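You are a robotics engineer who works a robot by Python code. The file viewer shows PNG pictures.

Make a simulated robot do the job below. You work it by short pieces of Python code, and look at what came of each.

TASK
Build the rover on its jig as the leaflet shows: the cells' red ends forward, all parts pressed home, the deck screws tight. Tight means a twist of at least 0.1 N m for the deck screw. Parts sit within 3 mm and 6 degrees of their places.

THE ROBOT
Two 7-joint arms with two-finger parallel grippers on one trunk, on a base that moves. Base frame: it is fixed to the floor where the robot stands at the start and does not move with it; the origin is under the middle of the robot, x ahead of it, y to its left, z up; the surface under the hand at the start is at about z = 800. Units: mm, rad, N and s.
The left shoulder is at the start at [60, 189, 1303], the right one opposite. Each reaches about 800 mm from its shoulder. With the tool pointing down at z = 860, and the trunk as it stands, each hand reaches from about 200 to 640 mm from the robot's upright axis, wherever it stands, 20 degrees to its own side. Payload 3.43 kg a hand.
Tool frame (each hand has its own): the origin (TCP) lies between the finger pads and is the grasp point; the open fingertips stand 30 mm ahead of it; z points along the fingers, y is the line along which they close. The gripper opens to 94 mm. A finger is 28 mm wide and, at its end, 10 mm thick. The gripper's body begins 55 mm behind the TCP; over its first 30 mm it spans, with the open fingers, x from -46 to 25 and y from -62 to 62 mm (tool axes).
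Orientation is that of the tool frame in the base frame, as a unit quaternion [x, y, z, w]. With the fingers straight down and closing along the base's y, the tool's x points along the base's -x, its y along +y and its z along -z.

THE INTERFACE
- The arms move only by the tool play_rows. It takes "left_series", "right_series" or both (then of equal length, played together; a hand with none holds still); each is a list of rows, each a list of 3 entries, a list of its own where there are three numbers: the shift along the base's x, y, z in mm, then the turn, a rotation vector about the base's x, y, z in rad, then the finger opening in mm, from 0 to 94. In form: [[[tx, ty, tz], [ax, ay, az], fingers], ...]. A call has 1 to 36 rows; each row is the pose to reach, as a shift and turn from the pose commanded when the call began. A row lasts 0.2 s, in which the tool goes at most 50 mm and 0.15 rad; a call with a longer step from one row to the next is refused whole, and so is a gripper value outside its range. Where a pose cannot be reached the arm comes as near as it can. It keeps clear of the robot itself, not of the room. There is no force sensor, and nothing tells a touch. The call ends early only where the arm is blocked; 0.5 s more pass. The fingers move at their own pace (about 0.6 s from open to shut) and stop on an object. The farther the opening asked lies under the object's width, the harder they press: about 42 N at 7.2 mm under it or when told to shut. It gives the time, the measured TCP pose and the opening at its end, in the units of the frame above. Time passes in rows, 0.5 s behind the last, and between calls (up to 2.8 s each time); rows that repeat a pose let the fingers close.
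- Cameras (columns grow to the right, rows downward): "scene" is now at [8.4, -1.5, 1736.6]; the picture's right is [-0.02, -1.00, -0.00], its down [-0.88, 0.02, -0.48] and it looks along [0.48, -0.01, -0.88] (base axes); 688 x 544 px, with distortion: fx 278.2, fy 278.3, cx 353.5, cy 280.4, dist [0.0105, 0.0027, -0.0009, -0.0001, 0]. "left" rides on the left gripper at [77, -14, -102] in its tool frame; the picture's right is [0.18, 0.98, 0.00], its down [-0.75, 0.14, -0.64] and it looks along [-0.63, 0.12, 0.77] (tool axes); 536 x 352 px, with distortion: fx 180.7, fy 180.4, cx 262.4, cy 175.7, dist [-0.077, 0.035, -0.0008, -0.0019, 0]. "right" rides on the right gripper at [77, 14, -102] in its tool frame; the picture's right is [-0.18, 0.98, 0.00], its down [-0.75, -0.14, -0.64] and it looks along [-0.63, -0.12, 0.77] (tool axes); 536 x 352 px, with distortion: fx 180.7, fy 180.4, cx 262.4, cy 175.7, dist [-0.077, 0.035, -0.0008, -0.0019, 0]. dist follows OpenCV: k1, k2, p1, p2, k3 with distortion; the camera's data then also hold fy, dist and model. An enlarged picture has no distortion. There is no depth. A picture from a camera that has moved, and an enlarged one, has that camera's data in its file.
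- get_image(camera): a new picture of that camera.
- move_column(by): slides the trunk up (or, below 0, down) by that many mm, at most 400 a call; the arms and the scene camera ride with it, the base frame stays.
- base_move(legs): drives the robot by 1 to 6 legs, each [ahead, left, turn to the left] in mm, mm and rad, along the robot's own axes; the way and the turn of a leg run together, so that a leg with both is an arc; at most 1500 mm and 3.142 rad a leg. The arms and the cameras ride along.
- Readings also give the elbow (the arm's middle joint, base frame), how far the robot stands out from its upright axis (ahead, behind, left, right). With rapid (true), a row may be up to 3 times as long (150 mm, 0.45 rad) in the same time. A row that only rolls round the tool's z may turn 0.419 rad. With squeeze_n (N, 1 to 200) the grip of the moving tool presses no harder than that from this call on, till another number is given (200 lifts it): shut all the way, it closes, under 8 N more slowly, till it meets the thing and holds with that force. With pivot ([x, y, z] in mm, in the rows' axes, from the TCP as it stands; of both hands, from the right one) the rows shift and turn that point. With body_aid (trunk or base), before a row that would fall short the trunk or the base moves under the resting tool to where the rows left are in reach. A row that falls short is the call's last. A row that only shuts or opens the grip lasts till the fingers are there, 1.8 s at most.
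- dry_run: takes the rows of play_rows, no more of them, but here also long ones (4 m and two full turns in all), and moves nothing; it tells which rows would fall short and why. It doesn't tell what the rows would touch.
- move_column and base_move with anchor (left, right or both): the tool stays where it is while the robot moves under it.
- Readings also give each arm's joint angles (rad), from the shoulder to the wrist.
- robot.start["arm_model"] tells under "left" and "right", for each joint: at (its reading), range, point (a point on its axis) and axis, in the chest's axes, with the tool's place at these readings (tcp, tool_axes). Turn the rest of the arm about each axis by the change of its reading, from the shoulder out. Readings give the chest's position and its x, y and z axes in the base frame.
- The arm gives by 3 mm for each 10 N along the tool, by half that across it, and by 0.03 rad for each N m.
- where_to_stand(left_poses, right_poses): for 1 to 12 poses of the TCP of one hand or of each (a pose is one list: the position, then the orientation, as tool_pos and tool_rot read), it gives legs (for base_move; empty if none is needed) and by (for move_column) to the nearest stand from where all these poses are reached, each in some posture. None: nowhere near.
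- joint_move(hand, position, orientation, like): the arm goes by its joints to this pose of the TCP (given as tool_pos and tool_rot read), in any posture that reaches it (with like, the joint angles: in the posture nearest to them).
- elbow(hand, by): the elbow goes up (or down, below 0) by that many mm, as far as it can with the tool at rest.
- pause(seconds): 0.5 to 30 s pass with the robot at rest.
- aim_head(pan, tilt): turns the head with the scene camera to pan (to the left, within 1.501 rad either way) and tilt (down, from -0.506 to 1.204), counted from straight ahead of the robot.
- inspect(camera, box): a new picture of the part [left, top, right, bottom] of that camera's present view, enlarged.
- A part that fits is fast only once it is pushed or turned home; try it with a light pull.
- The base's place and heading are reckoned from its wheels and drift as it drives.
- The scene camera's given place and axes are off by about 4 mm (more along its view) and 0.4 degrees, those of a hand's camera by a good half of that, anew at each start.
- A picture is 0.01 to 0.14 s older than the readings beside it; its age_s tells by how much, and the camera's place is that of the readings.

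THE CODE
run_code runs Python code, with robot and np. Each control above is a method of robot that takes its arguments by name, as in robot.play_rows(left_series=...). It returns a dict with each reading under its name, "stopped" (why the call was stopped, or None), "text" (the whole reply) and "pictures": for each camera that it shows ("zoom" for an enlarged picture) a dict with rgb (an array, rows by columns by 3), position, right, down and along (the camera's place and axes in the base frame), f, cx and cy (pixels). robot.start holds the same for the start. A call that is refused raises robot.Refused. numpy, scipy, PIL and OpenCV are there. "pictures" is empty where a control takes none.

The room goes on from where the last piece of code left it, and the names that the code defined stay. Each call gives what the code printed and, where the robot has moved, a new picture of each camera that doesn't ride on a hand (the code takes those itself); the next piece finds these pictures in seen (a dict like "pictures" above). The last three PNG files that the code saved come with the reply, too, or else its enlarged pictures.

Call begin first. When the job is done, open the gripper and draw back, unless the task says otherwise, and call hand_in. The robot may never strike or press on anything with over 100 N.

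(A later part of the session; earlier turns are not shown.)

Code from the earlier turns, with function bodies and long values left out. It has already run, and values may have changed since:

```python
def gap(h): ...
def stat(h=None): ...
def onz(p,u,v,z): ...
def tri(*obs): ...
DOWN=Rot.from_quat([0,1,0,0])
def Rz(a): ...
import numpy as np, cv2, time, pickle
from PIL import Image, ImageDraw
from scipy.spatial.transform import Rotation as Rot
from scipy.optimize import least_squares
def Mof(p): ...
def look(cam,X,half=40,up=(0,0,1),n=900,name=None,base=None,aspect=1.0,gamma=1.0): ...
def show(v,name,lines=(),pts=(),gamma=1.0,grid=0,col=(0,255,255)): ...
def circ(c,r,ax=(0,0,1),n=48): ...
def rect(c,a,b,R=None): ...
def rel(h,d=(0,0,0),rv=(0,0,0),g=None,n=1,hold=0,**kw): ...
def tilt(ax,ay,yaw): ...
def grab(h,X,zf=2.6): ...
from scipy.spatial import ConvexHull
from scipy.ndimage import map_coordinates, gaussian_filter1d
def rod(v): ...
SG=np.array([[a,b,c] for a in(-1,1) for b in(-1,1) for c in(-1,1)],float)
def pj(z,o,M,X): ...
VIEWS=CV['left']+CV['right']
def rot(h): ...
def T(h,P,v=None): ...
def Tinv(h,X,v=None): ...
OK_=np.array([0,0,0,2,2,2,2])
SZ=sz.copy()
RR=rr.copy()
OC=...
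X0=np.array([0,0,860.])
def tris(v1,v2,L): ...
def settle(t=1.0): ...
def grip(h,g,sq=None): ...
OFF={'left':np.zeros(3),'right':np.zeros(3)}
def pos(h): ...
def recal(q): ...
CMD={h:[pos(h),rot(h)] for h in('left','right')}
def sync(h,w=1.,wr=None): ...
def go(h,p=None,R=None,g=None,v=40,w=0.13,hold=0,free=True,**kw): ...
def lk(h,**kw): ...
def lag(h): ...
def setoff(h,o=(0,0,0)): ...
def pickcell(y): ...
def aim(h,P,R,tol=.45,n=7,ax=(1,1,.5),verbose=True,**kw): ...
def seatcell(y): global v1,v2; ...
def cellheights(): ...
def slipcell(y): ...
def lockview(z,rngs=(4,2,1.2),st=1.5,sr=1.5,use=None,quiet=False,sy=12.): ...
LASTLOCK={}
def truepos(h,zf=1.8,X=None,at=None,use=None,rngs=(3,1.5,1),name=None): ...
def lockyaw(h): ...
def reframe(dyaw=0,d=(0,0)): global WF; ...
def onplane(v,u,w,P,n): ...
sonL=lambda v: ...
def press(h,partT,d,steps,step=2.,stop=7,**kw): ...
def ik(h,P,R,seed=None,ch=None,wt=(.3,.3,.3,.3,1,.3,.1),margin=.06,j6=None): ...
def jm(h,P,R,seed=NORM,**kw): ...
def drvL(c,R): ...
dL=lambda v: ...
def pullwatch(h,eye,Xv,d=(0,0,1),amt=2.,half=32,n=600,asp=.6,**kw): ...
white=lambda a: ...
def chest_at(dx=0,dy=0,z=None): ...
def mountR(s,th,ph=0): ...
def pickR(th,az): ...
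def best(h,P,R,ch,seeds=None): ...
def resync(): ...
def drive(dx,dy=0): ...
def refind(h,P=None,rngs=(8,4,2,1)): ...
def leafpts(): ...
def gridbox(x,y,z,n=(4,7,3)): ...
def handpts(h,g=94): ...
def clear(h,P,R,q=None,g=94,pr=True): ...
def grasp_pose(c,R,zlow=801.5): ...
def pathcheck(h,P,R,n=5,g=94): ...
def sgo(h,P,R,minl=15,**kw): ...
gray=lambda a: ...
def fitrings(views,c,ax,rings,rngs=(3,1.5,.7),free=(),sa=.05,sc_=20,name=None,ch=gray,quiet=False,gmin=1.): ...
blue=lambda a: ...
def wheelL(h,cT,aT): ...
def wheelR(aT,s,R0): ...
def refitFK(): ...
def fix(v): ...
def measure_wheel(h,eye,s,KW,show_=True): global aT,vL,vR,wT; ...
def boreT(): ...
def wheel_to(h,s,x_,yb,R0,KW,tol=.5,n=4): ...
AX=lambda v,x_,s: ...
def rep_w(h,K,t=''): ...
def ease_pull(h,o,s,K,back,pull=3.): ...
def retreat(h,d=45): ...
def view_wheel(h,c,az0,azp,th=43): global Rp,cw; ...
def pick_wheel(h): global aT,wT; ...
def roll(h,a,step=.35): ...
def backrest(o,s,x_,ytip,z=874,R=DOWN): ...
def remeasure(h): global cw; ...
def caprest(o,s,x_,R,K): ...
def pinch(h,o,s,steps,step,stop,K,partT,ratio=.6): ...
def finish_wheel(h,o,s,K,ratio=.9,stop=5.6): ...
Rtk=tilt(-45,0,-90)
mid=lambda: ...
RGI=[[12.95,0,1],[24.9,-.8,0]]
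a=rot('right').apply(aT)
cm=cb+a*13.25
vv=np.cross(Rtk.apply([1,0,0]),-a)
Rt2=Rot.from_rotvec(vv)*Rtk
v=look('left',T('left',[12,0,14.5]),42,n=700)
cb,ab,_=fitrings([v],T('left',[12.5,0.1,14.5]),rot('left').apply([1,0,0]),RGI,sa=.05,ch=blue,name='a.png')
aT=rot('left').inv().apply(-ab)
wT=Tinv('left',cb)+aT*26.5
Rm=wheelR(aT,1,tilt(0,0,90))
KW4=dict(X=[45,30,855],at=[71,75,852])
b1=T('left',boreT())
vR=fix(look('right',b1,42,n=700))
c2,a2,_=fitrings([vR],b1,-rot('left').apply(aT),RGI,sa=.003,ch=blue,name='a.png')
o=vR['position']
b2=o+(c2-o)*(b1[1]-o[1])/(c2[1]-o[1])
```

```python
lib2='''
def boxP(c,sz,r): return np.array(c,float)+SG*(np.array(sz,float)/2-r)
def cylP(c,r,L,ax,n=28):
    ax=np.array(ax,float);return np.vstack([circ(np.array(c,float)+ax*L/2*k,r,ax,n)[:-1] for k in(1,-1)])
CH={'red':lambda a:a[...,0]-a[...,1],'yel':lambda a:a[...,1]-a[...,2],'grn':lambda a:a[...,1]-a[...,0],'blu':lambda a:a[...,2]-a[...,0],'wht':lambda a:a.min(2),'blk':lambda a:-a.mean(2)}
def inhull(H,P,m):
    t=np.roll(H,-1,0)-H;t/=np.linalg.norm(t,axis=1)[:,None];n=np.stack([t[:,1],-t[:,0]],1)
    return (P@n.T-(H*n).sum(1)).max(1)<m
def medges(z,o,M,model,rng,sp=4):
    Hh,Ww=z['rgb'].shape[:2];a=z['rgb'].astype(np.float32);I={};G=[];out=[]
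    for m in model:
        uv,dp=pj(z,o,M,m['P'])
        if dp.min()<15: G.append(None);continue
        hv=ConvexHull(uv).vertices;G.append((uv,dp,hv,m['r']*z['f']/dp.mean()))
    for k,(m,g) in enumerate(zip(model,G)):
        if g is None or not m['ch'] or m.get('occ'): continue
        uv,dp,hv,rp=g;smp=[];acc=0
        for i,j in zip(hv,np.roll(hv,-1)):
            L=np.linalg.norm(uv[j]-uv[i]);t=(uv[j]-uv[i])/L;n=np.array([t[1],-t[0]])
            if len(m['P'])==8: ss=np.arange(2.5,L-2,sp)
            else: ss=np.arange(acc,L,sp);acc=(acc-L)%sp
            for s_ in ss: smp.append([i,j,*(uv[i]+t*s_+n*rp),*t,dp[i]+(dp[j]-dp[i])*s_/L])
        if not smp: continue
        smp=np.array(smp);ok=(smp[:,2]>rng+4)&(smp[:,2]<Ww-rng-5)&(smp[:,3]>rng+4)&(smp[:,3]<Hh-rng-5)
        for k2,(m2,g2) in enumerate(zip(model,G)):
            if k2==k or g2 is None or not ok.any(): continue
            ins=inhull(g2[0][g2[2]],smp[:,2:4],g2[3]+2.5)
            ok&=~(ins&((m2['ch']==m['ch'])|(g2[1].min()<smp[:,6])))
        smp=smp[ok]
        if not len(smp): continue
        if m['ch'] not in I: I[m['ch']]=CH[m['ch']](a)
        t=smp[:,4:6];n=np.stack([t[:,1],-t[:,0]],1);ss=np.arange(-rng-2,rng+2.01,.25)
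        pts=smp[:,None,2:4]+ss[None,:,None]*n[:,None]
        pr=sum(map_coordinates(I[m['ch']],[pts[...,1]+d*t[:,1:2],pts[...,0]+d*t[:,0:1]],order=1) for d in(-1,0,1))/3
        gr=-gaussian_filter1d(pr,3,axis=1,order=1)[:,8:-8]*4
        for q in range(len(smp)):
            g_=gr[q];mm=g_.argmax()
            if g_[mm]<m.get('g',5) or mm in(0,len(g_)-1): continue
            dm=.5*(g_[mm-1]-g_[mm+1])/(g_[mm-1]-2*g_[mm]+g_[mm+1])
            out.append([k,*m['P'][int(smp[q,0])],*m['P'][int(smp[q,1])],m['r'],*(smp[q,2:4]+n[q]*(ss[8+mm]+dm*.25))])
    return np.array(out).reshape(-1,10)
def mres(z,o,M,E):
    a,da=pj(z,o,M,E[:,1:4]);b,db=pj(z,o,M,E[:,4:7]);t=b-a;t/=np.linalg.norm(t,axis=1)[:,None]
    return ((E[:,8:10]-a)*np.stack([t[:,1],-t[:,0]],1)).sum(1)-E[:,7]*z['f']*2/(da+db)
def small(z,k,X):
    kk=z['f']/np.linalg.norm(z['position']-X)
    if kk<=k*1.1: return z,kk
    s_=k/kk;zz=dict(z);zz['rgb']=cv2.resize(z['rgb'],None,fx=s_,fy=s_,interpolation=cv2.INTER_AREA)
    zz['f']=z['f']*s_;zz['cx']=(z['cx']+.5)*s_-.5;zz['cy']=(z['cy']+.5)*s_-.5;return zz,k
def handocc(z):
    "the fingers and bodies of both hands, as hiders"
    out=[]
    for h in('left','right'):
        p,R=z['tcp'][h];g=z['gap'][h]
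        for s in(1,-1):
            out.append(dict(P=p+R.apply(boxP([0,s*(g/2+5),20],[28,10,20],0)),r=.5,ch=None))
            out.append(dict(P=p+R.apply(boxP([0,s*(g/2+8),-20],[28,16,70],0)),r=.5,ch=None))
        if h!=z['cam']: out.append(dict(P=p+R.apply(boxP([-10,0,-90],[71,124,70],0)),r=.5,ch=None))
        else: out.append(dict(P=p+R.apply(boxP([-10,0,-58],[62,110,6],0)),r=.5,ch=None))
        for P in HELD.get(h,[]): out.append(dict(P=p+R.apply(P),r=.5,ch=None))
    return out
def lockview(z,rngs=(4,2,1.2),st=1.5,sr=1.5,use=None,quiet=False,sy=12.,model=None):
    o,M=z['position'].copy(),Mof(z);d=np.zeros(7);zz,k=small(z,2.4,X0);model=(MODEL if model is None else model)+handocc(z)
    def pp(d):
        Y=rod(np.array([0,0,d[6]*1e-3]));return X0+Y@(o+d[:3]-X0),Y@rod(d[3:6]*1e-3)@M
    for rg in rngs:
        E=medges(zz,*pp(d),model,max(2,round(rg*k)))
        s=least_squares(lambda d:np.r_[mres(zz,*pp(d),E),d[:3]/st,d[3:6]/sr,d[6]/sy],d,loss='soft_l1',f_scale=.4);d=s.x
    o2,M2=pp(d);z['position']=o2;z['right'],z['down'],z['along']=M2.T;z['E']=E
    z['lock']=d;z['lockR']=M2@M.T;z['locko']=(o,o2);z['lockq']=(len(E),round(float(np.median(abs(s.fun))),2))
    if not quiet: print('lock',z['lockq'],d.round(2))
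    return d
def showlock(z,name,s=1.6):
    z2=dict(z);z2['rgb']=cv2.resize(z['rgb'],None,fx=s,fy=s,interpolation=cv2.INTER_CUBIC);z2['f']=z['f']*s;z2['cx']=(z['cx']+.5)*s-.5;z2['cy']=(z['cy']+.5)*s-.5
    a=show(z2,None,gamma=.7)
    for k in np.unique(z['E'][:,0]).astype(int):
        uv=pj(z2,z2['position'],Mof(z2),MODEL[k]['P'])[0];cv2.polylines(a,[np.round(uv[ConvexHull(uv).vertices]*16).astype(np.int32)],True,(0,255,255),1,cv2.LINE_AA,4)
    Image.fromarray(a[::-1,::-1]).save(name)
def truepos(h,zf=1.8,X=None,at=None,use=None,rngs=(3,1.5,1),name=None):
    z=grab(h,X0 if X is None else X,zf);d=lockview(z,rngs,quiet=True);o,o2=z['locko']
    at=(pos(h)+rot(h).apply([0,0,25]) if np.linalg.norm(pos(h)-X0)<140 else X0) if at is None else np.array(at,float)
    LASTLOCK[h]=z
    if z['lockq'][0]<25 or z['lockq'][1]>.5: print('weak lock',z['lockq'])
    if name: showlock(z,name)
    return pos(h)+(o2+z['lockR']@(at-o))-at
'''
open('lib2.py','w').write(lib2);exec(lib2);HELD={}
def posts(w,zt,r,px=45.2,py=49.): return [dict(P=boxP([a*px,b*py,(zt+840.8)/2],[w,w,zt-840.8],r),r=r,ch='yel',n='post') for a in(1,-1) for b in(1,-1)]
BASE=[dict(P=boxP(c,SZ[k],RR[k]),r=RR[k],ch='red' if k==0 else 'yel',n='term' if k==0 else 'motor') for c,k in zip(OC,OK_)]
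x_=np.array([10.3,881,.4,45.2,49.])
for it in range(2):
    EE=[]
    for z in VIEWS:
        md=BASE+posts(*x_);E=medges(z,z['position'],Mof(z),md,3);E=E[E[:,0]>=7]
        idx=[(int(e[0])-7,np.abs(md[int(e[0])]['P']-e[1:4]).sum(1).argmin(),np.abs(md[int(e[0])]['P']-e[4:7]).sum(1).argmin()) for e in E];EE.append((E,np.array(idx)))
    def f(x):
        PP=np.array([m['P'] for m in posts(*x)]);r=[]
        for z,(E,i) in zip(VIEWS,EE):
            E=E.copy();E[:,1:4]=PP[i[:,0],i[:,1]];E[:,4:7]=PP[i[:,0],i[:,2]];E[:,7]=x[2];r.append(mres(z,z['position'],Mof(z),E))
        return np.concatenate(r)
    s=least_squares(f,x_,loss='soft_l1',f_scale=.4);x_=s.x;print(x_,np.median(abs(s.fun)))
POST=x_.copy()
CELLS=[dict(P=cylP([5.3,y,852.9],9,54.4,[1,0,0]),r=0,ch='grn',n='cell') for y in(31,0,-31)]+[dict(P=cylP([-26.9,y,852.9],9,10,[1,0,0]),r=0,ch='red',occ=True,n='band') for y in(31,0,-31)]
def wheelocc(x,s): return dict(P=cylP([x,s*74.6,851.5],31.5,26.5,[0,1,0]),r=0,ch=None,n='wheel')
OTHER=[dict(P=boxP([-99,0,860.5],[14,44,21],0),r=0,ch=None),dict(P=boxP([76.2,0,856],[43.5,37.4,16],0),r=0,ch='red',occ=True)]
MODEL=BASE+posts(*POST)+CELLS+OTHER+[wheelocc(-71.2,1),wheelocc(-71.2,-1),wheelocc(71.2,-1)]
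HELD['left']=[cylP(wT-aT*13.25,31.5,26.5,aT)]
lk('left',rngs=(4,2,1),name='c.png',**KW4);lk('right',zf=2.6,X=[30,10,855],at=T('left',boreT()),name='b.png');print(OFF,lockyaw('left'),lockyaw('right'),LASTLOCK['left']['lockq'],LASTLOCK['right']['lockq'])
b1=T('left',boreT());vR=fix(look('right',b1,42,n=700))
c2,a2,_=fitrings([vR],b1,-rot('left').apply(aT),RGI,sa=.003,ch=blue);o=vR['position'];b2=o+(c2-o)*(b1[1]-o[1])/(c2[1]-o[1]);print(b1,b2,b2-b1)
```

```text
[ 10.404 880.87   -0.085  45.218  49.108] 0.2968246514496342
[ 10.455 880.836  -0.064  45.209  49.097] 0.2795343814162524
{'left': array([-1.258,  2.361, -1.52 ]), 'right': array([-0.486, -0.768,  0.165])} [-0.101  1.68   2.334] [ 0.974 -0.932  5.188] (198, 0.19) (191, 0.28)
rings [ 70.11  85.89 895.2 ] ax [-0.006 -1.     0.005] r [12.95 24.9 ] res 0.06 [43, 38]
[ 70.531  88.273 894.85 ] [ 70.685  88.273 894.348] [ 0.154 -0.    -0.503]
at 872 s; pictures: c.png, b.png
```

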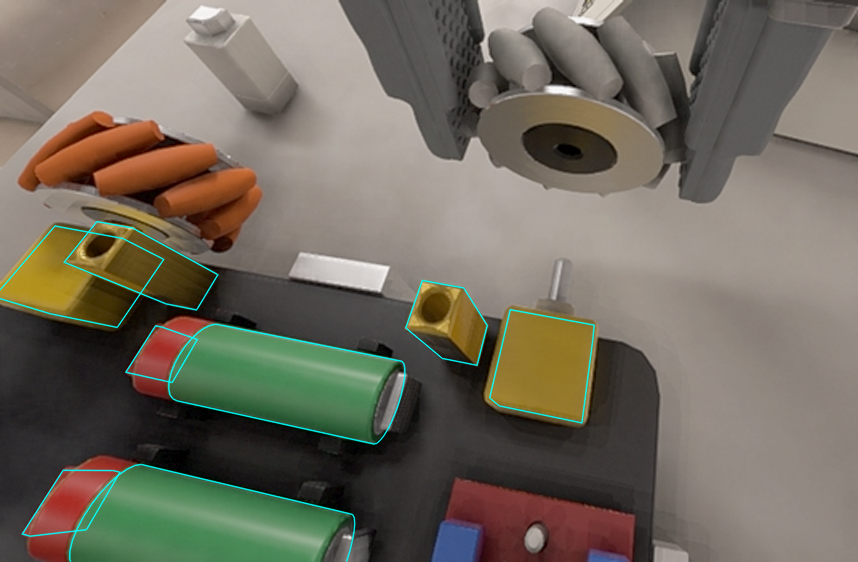

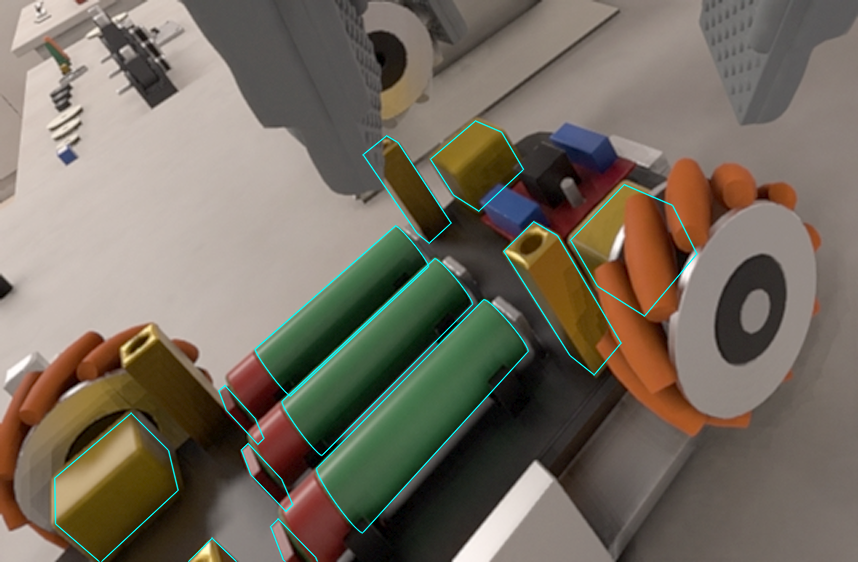

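```python
wT=wT+rot('left').inv().apply([0,0,-.3])
def caprest(o,s,x_,R,K,cT):
    cT=np.array(cT);P=np.array([x_,s*88.2,851.5])-R.apply(cT)
    sgo(o,P+[0,s*8,60],R,g=0,hold=5);lk(o,zf=2.2,rngs=(7,4,2,1),**K);sync(o);print(OFF[o],LASTLOCK[o]['lockq'])
    sgo(o,P+[0,s*4,0],R,v=10,hold=4);lk(o,zf=2.2,**K);sync(o,.7)
    go(o,P,R,v=3,hold=3);lk(o,zf=2.2,name='c.png',**K);print('rest',T(o,cT),lag(o),LASTLOCK[o]['lockq'])
go('right',[60,-135,960],tilt(36,0,20));go('right',[65,-135,950],tilt(38,0,-90),g=0);stat('right')
caprest('right',-1,71.2,tilt(38,0,-90),dict(X=[40,-30,858],at=[71,-88,852]),[13.2,0,29.2])
lk('left',**KW4);sync('left')
wheel_to('left',1,71.2,82,tilt(0,0,90),KW4,tol=1,n=1)
e=wheel_to('left',1,71.2,77,tilt(0,0,90),KW4,tol=.5,n=6)
v=look('left',[71,72,852],25,n=600);show(v,'a.png',wheelL('left',wT,aT)[3:]+AX(v,71.2,1),gamma=.6)
assert e<.9
PIN={'adv':0}
pinch('left','right',1,8,1.5,2.2,KW4,boreT(),1.3)
```

```text
right [  64.838 -135.679  949.52 ] z [ 0.002  0.618 -0.786] y [ 1.    -0.004 -0.   ] gap 0.3 q [ 0.243  0.986  0.539  1.721  1.477  0.648 -0.171]
[-0.019 -0.127 -1.678] (265, 0.27)
rest [ 71.559 -89.463 852.189] [ 0.395 -1.206  0.798] (231, 0.34)
{'fing': (54, 836), 'body': (21, 921), 'cam': (128, 948), 'wrist': (50, 943), 'fore': (79, 1023), 'upper': (263, 1276)}
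aim left [[0.4, 1.0, 0.4]] [-1.4 -5.4  4. ] OFF [-1.6  2.5 -1.4]
{'fing': (60, 836), 'body': (25, 921), 'cam': (131, 948), 'wrist': (50, 943), 'fore': (79, 1023), 'upper': (263, 1276)}
aim left [[-1.3, 0.2, 0.0], [-1.2, 0.2, -0.0], [-0.4, -0.4, -0.9], [-0.4, -0.4, -0.9], [-0.1, -0.1, -0.7], [-0.4, -0.6, 0.3]] [ 1.7 -0.3 -2. ] OFF [-0.1  1.7 -1.1]
pinch 0 bore [ 70.6  75.5 852. ] lag [0.6 0.  0.6] chassis [ 1.  -0.3  0.3] yaw -1.0 rest lag [ 0.4 -1.2  0.8] gap 60.8
pinch 1 bore [ 70.6  73.9 852.1] lag [-0.4 -0.2  0.6] chassis [ 0.  -0.4  0.1] yaw 1.0 rest lag [ 0.4 -1.2  0.8] gap 60.8
pinch 2 bore [ 71.6  72.4 852.2] lag [ 1.4 -0.3  0.9] chassis [ 0.8 -0.5  0.3] yaw -1.0 rest lag [ 0.4 -1.2  0.8] gap 60.8
pinch 3 bore [ 71.4  71.  851.9] lag [ 1.  -0.1  0.3] chassis [ 0.6 -0.4  0.1] yaw -0.0 rest lag [-0.9 -1.   0.3] gap 60.8
pinch 4 bore [ 71.5  69.6 852. ] lag [1.2 0.4 0.6] chassis [ 0.6 -0.   0.2] yaw -2.0 rest lag [-0.2 -1.1  1. ] gap 60.8
pinch 5 bore [ 71.3  68.2 851.7] lag [1.  0.3 0.3] chassis [ 0.7 -0.2  0.2] yaw 0.0 rest lag [-0.9 -0.9  0.4] gap 60.8
pinch 6 bore [ 71.4  65.8 851.7] lag [ 1.8 -0.9  0.8] chassis [ 1.5 -0.5  0.8] yaw -1.0 rest lag [-0.9 -0.9  0.4] gap 60.8
pinch 7 bore [ 71.3  63.9 851.6] lag [ 0.9 -1.   0.2] chassis [ 0.6 -0.2  0.2] yaw -1.0 rest lag [ 0.  -1.1  0.9] gap 60.8
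at 895 s; pictures: scene, c.png, a.png
```

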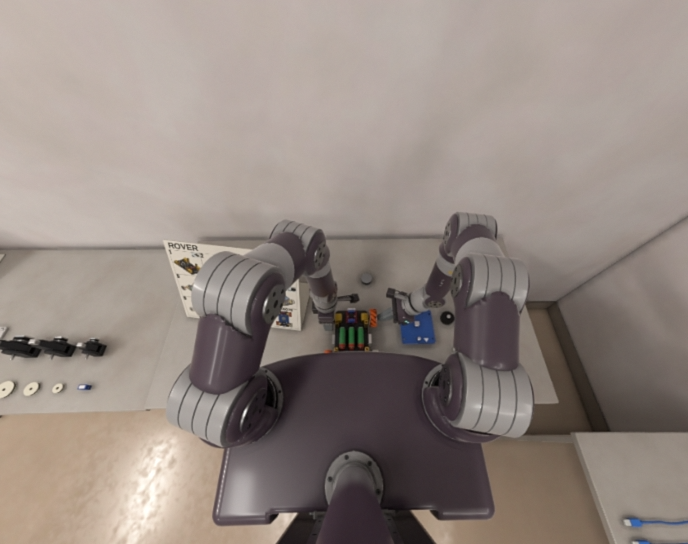

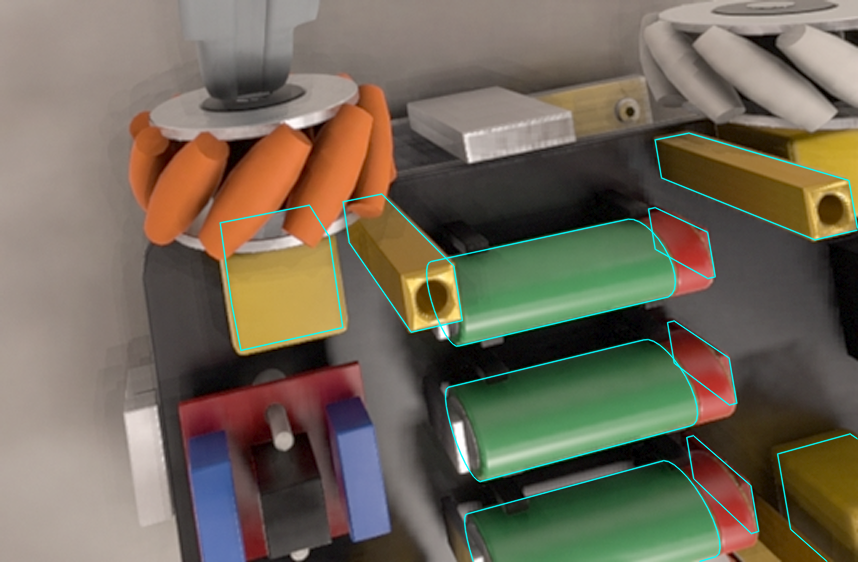

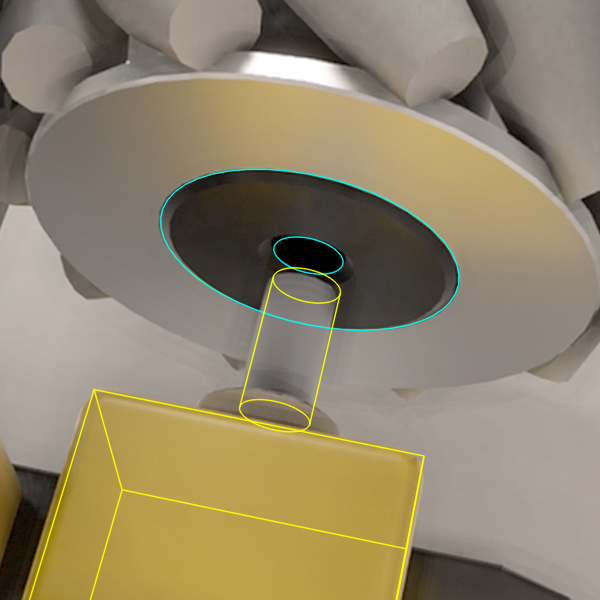

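```python
b,n=finish_wheel('left','right',1,KW4,ratio=1.3,stop=4.0)
v=look('left',[71,62,852],30,n=500,name='a.png',gamma=.7)
```

```text
pinch 0 bore [ 71.3  61.5 852.1] lag [ 1.2 -1.8  0.4] chassis [ 1.  -0.1 -0.1] yaw 0.0 rest lag [ 0.5 -1.4  0.4] gap 60.8
pinch 1 bore [ 71.3  61.5 852.2] lag [1.6 0.2 0.7] chassis [1.4 0.4 0.2] yaw -1.0 rest lag [ 0.9 -0.3  1. ] gap 60.8
pinch 2 bore [ 71.2  61.5 852.2] lag [1.7 1.8 0.7] chassis [1.5 0.5 0.2] yaw 2.0 rest lag [ 0.4 -0.9  0.6] gap 60.8
pinch 3 bore [ 71.3  61.5 852.2] lag [0.7 2.4 0.2] chassis [ 0.5 -0.4 -0.4] yaw 3.0 rest lag [-0.9 -3.3  0.5] gap 60.8
pinch 4 bore [ 71.3  61.5 852.1] lag [0.7 2.8 0.9] chassis [ 0.5 -1.4  0.5] yaw -0.0 rest lag [ 0.5 -5.4  1.5] gap 60.8
pinch 5 bore [ 71.2  61.5 852.1] lag [0.4 3.9 0.6] chassis [ 0.2 -1.9  0.1] yaw 3.0 rest lag [ 0.1 -5.3  1.5] gap 60.8
pinch 6 bore [ 71.2  61.5 852.1] lag [-0.1  5.9  0.4] chassis [-0.2 -1.3 -0.1] yaw 1.0 rest lag [ 1.8 -7.4  1.7] gap 60.8
eased bore [ 71.1  61.5 852.1] lag [-0.1 -0.6 -0.2] chassis [-0.3 -1.9 -0.7] yaw 9.0
pull bore [ 71.1  61.5 852. ] lag [ 0.  -1.7 -0.2] chassis [-0.1 -1.8 -0.6] yaw 9.0
pull bore [ 71.2  61.5 852.1] lag [-1.  -1.5 -0.2] chassis [-1.2 -0.4 -0.6] yaw 7.0
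pull bore [ 71.3  61.5 852. ] lag [ 0.1 -2.7 -1.6] chassis [-0.1 -0.4 -2. ] yaw 1.0
at 906 s; pictures: scene, a.png
```

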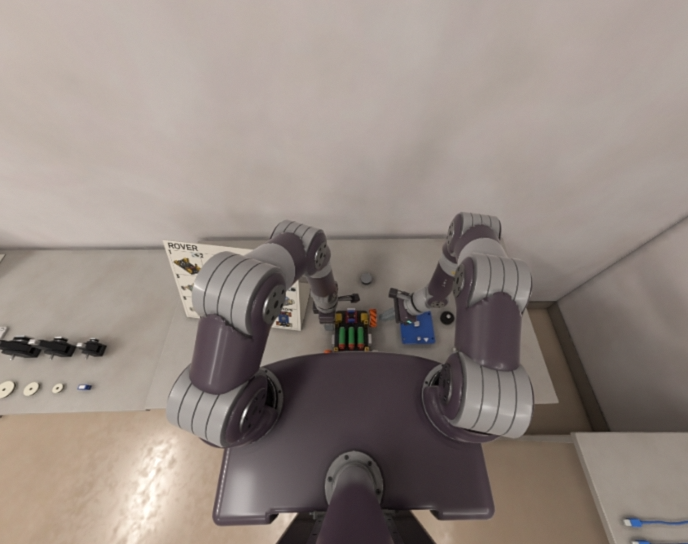

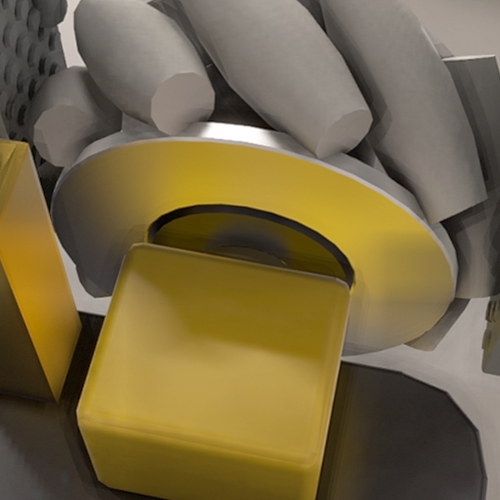

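```python
rel('left',(0,-2.8,0),n=2,hold=2);grip('left',74);go('left',CMD['left'][0]+[0,0,65],v=10);HELD={}
go('right',CMD['right'][0]+[0,-5,70],v=15)
MODEL.append(wheelocc(71.2,1))
sgo('left',[20,60,990],tilt(0,0,45));sgo('left',[10,0,1000],DOWN,g=94,hold=5)
lk('left',rngs=(6,3,1.5,1),zf=2.0);print(OFF,lockyaw('left'),LASTLOCK['left']['lockq']);sync('left')
v=look('left',[0,0,855],125,up=(1,0,0),n=800,name='c.png',gamma=.7)
sgo('left',[-30,250,990],DOWN)
go('right',[110,-170,990],tilt(15,0,-60),g=94);go('right',[140,-232,960],DOWN,hold=6);setoff('right');stat('right')
d1=look('right',[77,-232,812],75,up=(1,0,0),n=1000,name='a.png',gamma=.75)
go('right',[77,-215,935],tilt(0,0,90));go('right',[77,-240,905],tilt(22,0,90),hold=6);stat('right')
d2=look('right',[77,-232,812],75,n=1000,aspect=.8,name='b.png',gamma=.75)
```

```text
grip left 74 -> 74.1
{'left': array([0.585, 0.297, 0.154]), 'right': array([-1.812, -0.374, -0.985])} [-0.78  -5.033  1.241] (251, 0.17)
right [ 140.824 -233.395  961.08 ] z [-0.003  0.001 -1.   ] y [-0.003  1.     0.001] gap 93.8 q [ 0.122  1.045  0.15   1.803  0.002  0.145 -0.115]
right [  77.41  -240.422  906.598] z [-0.003  0.377 -0.926] y [-1.     0.     0.003] gap 93.8 q [ 0.405  1.367 -0.079  1.943 -1.749 -0.361 -0.23 ]
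at 928 s; pictures: scene, c.png, a.png, b.png
```

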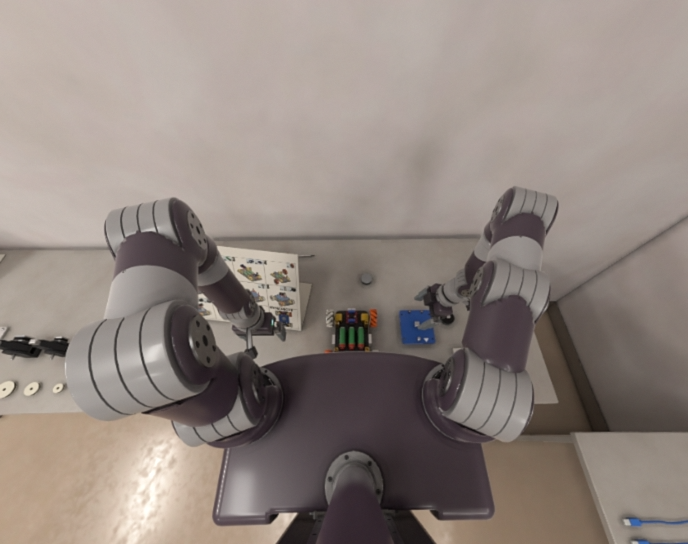

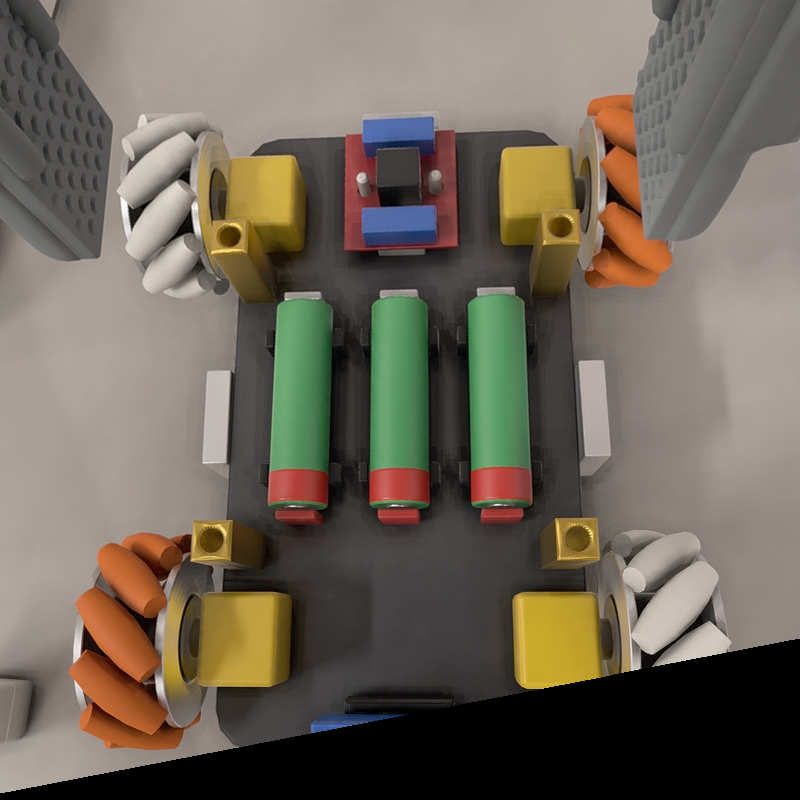

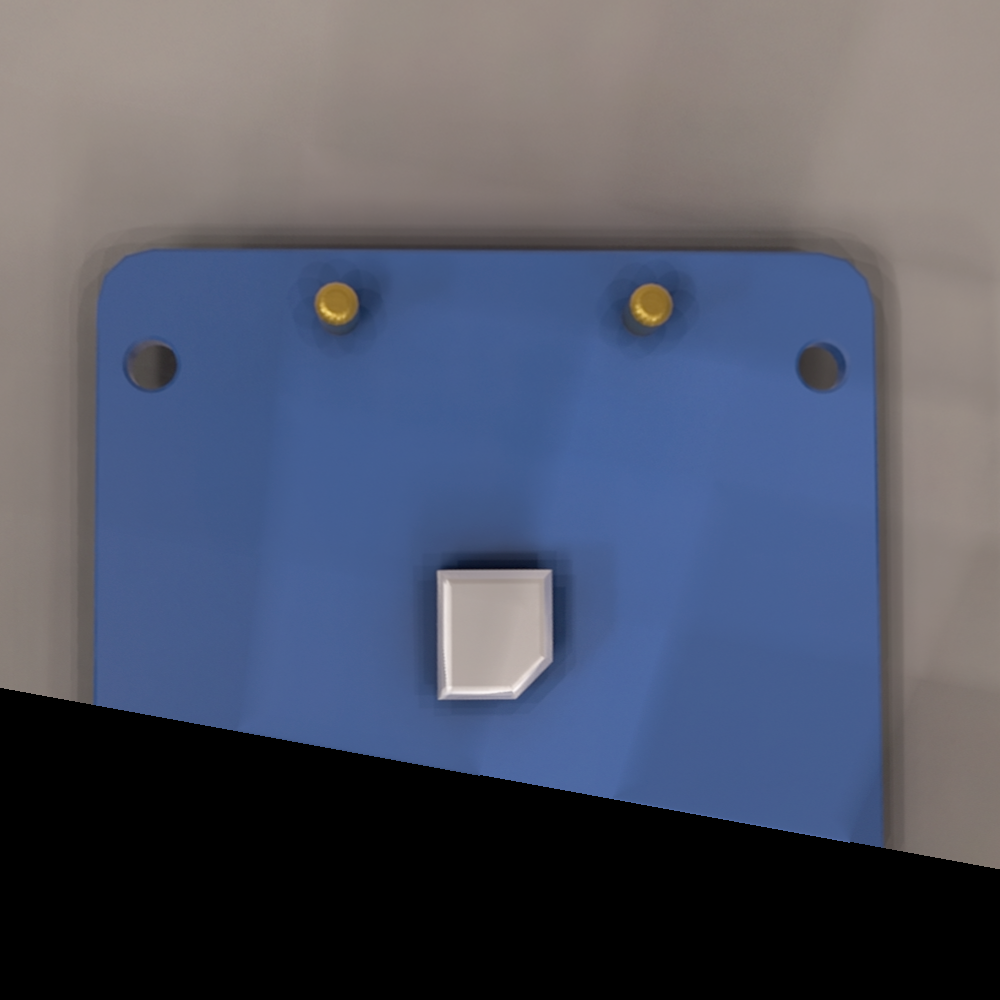

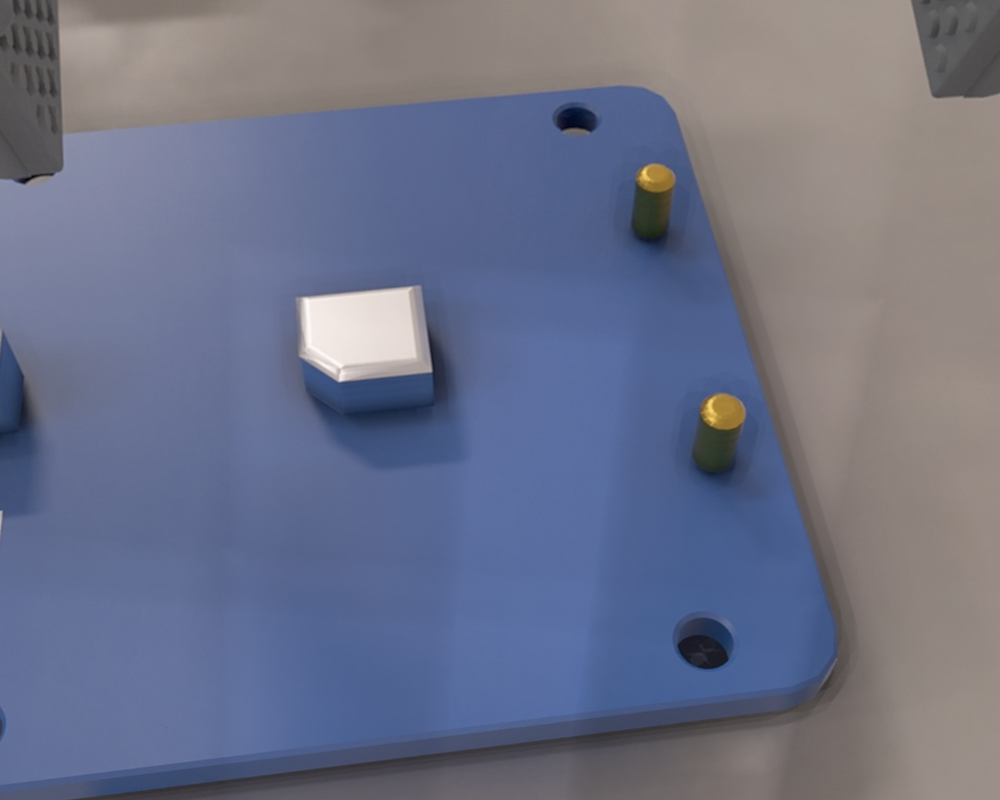

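```python
go('right',[52,-300,900],tilt(40,0,90));go('right',[52,-315,865],tilt(48,0,90),hold=6);stat('right')
d3=look('right',[52,-260,808],75,n=1100,aspect=.5,name='b.png',gamma=.6)
go('right',[52,-290,930],tilt(35,0,90));go('right',[55,-230,960],tilt(0,0,90));go('right',[70,-230,960],DOWN,hold=6);stat('right')
d4=look('right',[52,-230,812],75,up=(1,0,0),n=1000,name='a.png',gamma=.75)
```

```text
right [  52.229 -316.949  863.722] z [ 0.005  0.744 -0.669] y [-1.     0.003 -0.004] gap 93.8 q [ 0.794  1.754 -0.187  1.415 -2.431 -0.955  0.133]
right [  69.427 -229.992  960.211] z [-0.004 -0.    -1.   ] y [-0.  1. -0.] gap 93.8 q [ 0.138  0.714  0.696  1.737  0.391 -0.003 -0.518]
at 939 s; pictures: scene, b.png, a.png
```

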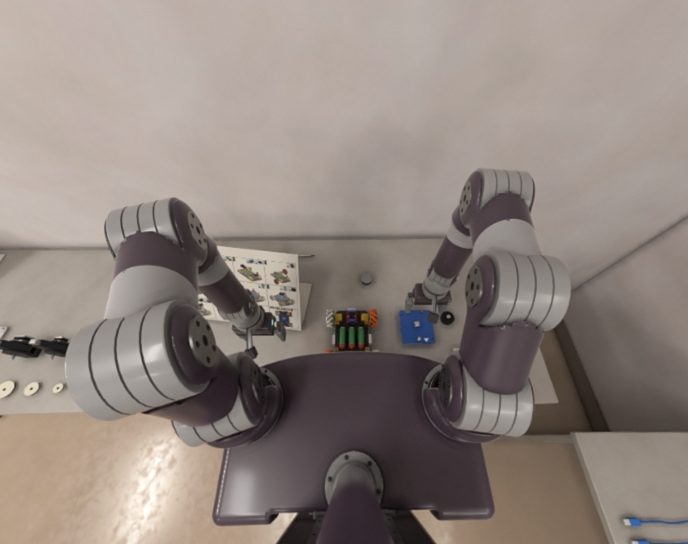

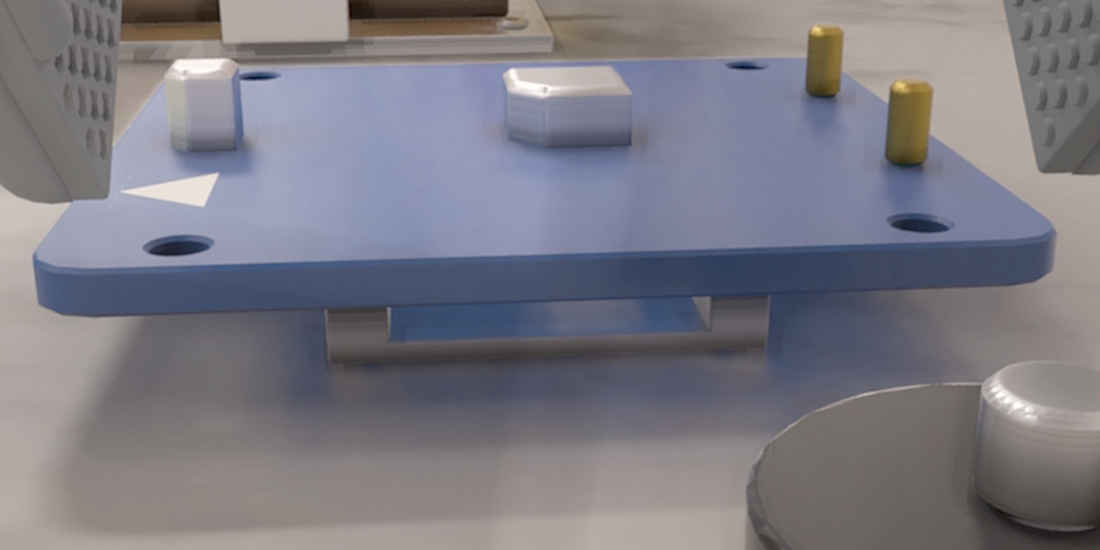

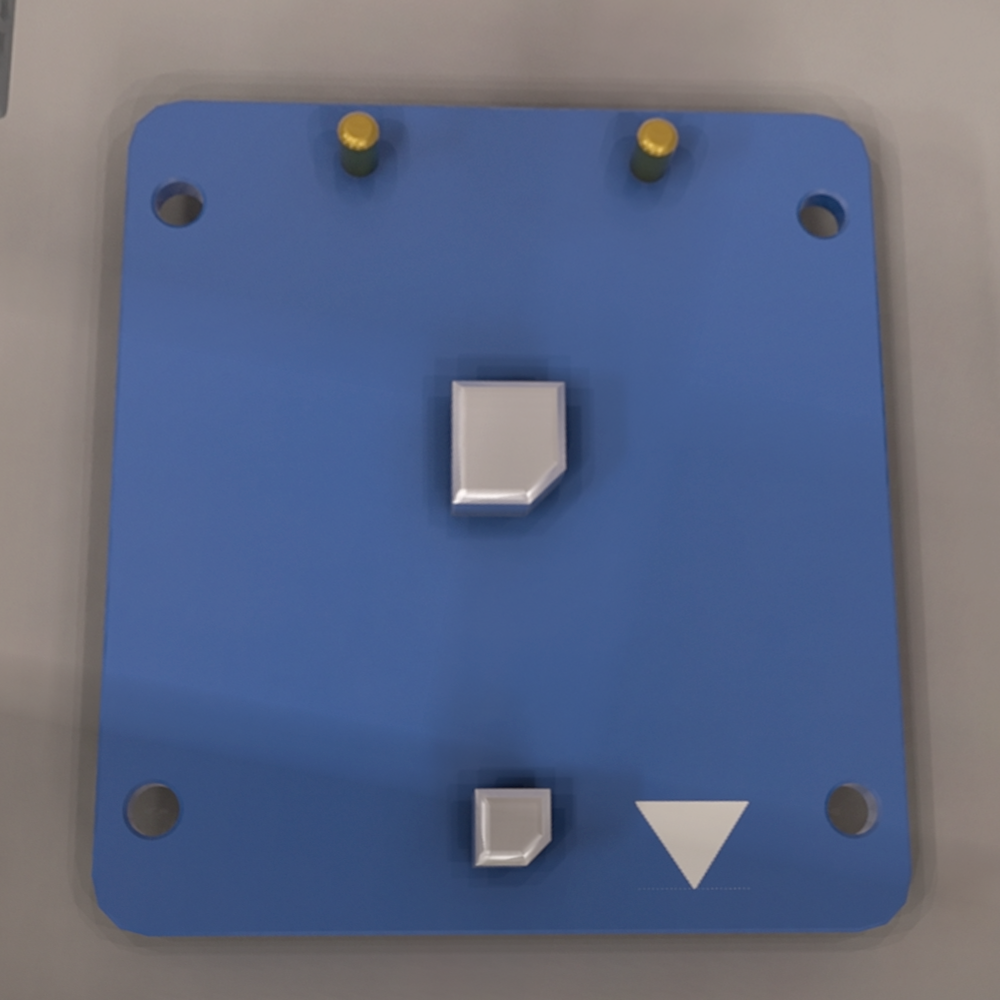

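```python
DH=tris(d4,d3,[((177,203),(747,65)),((822,214),(920,222)),((152,811),(257,76)),((853,810),(178,244))]);dc=DH.mean(0);print(dc)
DP=tris(d4,d3,[((358,129),(826,29)),((657,136),(911,84))])
zt=dc[2]
DH=np.array([onz(d4,*uv,zt) for uv in[(177,203),(822,214),(152,811),(853,810)]]);dc=DH.mean(0)
yaw=np.mean([np.arctan2((DH[0]-DH[2])[1],(DH[0]-DH[2])[0]),np.arctan2((DH[1]-DH[3])[1],(DH[1]-DH[3])[0]),np.arctan2(-(DH[0]-DH[1])[0],(DH[0]-DH[1])[1]),np.arctan2(-(DH[2]-DH[3])[0],(DH[2]-DH[3])[1])]);print('yaw',np.degrees(yaw))
loc=lambda P:Rz(-np.degrees(yaw)).apply(P-dc).round(2)
print(loc(DH))
print('edges',[loc(onz(d4,*uv,zt)) for uv in[(500,107),(500,934),(110,520),(890,520)]])
print('hole r',np.linalg.norm(onz(d4,124,811,zt)-onz(d4,180,811,zt))/2,np.linalg.norm(onz(d4,130,811,zt-1)-onz(d4,177,811,zt-1))/2)
print('pins',loc(DP),[loc(onz(d4,*uv,DP[:,2].mean()-.7)) for uv in[(358,131),(657,138)]],np.linalg.norm(onz(d4,337,132,zt+10)-onz(d4,379,132,zt+10)))
for nm,uv,top,bot in[('big',(566,382),(631,93),(631,144)),('small',(551,789),(240,75),(241,148))]:
    X,e=tri((d4,*uv),(d3,*top));print(nm,loc(X),e)
print('big',[loc(onz(d4,*uv,zt+7)) for uv in[(452,381),(565,382),(566,468),(528,505),(452,505)]])
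print('small',[loc(onz(d4,*uv,zt+10)) for uv in[(475,789),(551,789),(551,839),(527,866),(475,866)]])
Pe=dc+[0,-57,0];print('thick',onplane(d3,550,257,Pe,[0,1,0]),onplane(d3,550,302,Pe,[0,1,0]))
```

```text
[  95.4  -181.22  820.26] 0.51
[  96.09 -279.06  820.13] 0.3
[   5.39 -181.62  820.05] 0.11
[   5.95 -279.39  820.05] 0.17
[  50.704 -230.323  820.122]
[ 102.58 -208.24  831.62] 0.33
[ 102.82 -251.99  831.56] 0.33
yaw 0.34749114313471535
[[ 44.77  48.86   0.  ]
 [ 45.04 -48.95   0.  ]
 [-44.86  48.92   0.  ]
 [-44.95 -48.84   0.  ]]
edges [array([61.63,  0.36,  0.  ]), array([-61.57,   1.12,   0.  ]), array([-3.92, 56.51,  0.  ]), array([ -2.96, -56.66,   0.  ])]
hole r 3.806671431872732 3.2083335371498567
pins [[ 52.28  21.74  11.5 ]
 [ 52.25 -22.02  11.44]] [array([51.95, 21.8 , 10.77]), array([ 51.9 , -22.03,  10.77])] 6.109384420412669
big [15.21 -8.32  8.03] [0.154 0.154]
small [-41.98  -5.02  11.07] [0.774 0.774]
big [array([15.3 ,  7.97,  7.  ]), array([15.37, -8.27,  7.  ]), array([ 2.6 , -8.22,  7.  ]), array([-2.85, -2.75,  7.  ]), array([-2.95,  7.97,  7.  ])]
small [array([-42.66,   4.99,  10.  ]), array([-42.67,  -5.21,  10.  ]), array([-49.26,  -5.13,  10.  ]), array([-52.76,  -1.89,  10.  ]), array([-52.73,   5.01,  10.  ])]
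thick [  49.686 -287.295  819.829] [  49.687 -287.295  814.26 ]
at 939 s; pictures: none, as the robot has not moved
```

```python
Rg=Rz(np.degrees(yaw))*DOWN
def deckL(c,R):
    o=[circ(c+R.apply([a*45,b*48.9,0]),3.8,R.apply([0,0,1])) for a in(1,-1) for b in(1,-1)]+[rect(c,123.2,113.2,R),rect(c+R.apply([6.2,-.1,7]),18.2,16.2,R),rect(c+R.apply([-47.7,-.1,10]),10.1,10.2,R)]
    return o+[circ(c+R.apply([52.1,s*21.9,10.8]),3,R.apply([0,0,1])) for s in(1,-1)]
go('right',dc+[5,0,62],Rg,g=28,hold=6);print(lag('right'));sync('right')
v=look('right',dc+[-20,0,0],75,up=(1,0,0),n=900);show(v,'c.png',deckL(dc,Rz(np.degrees(yaw))),gamma=.75)
HR=[[3.8,0,0]]
cs=[fitrings([v],dc+Rz(np.degrees(yaw)).apply([-45,s*48.9,0]),[0,0,1],HR,sa=.0005,sc_=.3,ch=CH['blu'],rngs=(2,1,.5))[0] for s in(1,-1)]
print(np.mean(cs,0)+[45,0,0]-dc,np.linalg.norm(cs[0]-cs[1]))
```

```text
[-0.428  1.354  0.184]
rings [   5.4  -181.52  819.76] ax [0. 0. 1.] r [3.8] res 0.17 [60]
rings [   5.84 -279.48  819.71] ax [ 0. -0.  1.] r [3.8] res 0.22 [60]
[ 0.187 -0.205 -0.388] 97.95992768113929
at 941 s; pictures: scene, c.png
```

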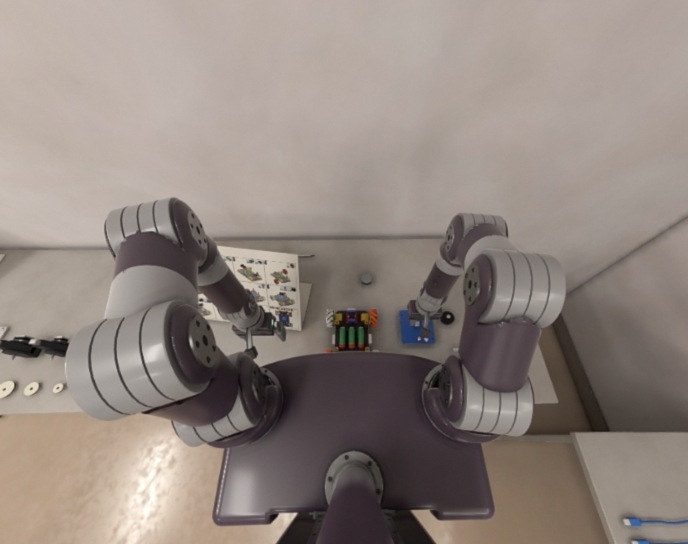

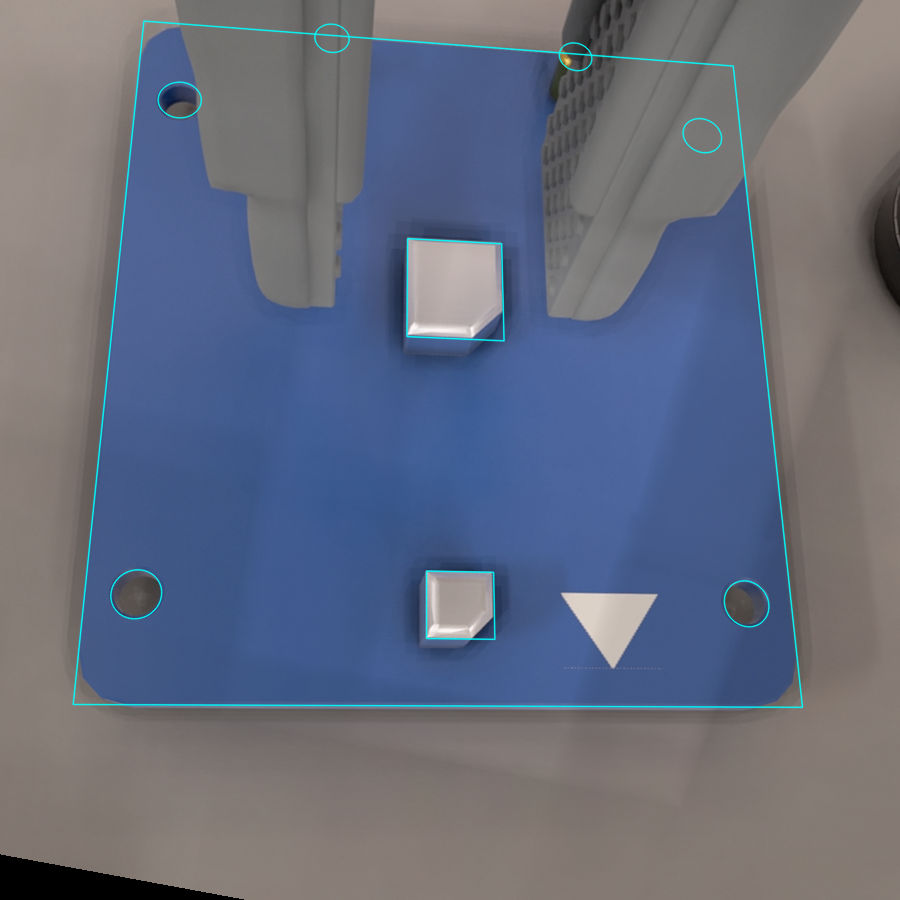

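```python
import inspect as _i
for h in ('left','right'):
    print(h, np.round(pos(h),1), gap(h), np.round(lag(h),2), OFF[h])
print(len(MODEL), [ (m.get('name'),m['r'] if np.isscalar(m['r']) else None, m.get('occ')) for m in MODEL])
print(CH.keys())
```

```text
left [-27.  249.6 992.1] 94.0 [ 2.97 -0.44  2.11] [0.585 0.297 0.154]
right [  54.  -225.8  882.7] 28.7 [0. 0. 0.] [0. 0. 0.]
23 [(None, np.float64(0.34310611926344725), None), (None, np.float64(0.34310611926344725), None), (None, np.float64(0.34310611926344725), None), (None, np.float64(1.1060635094087716), None), (None, np.float64(1.1060635094087716), None), (None, np.float64(1.1060635094087716), None), (None, np.float64(1.1060635094087716), None), (None, np.float64(-0.0644011453562102), None), (None, np.float64(-0.0644011453562102), None), (None, np.float64(-0.0644011453562102), None), (None, np.float64(-0.0644011453562102), None), (None, 0, None), (None, 0, None), (None, 0, None), (None, 0, True), (None, 0, True), (None, 0, True), (None, 0, None), (None, 0, True), (None, 0, None), (None, 0, None), (None, 0, None), (None, 0, None)]
dict_keys(['red', 'yel', 'grn', 'blu', 'wht', 'blk'])
at 941 s; pictures: none, as the robot has not moved
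```

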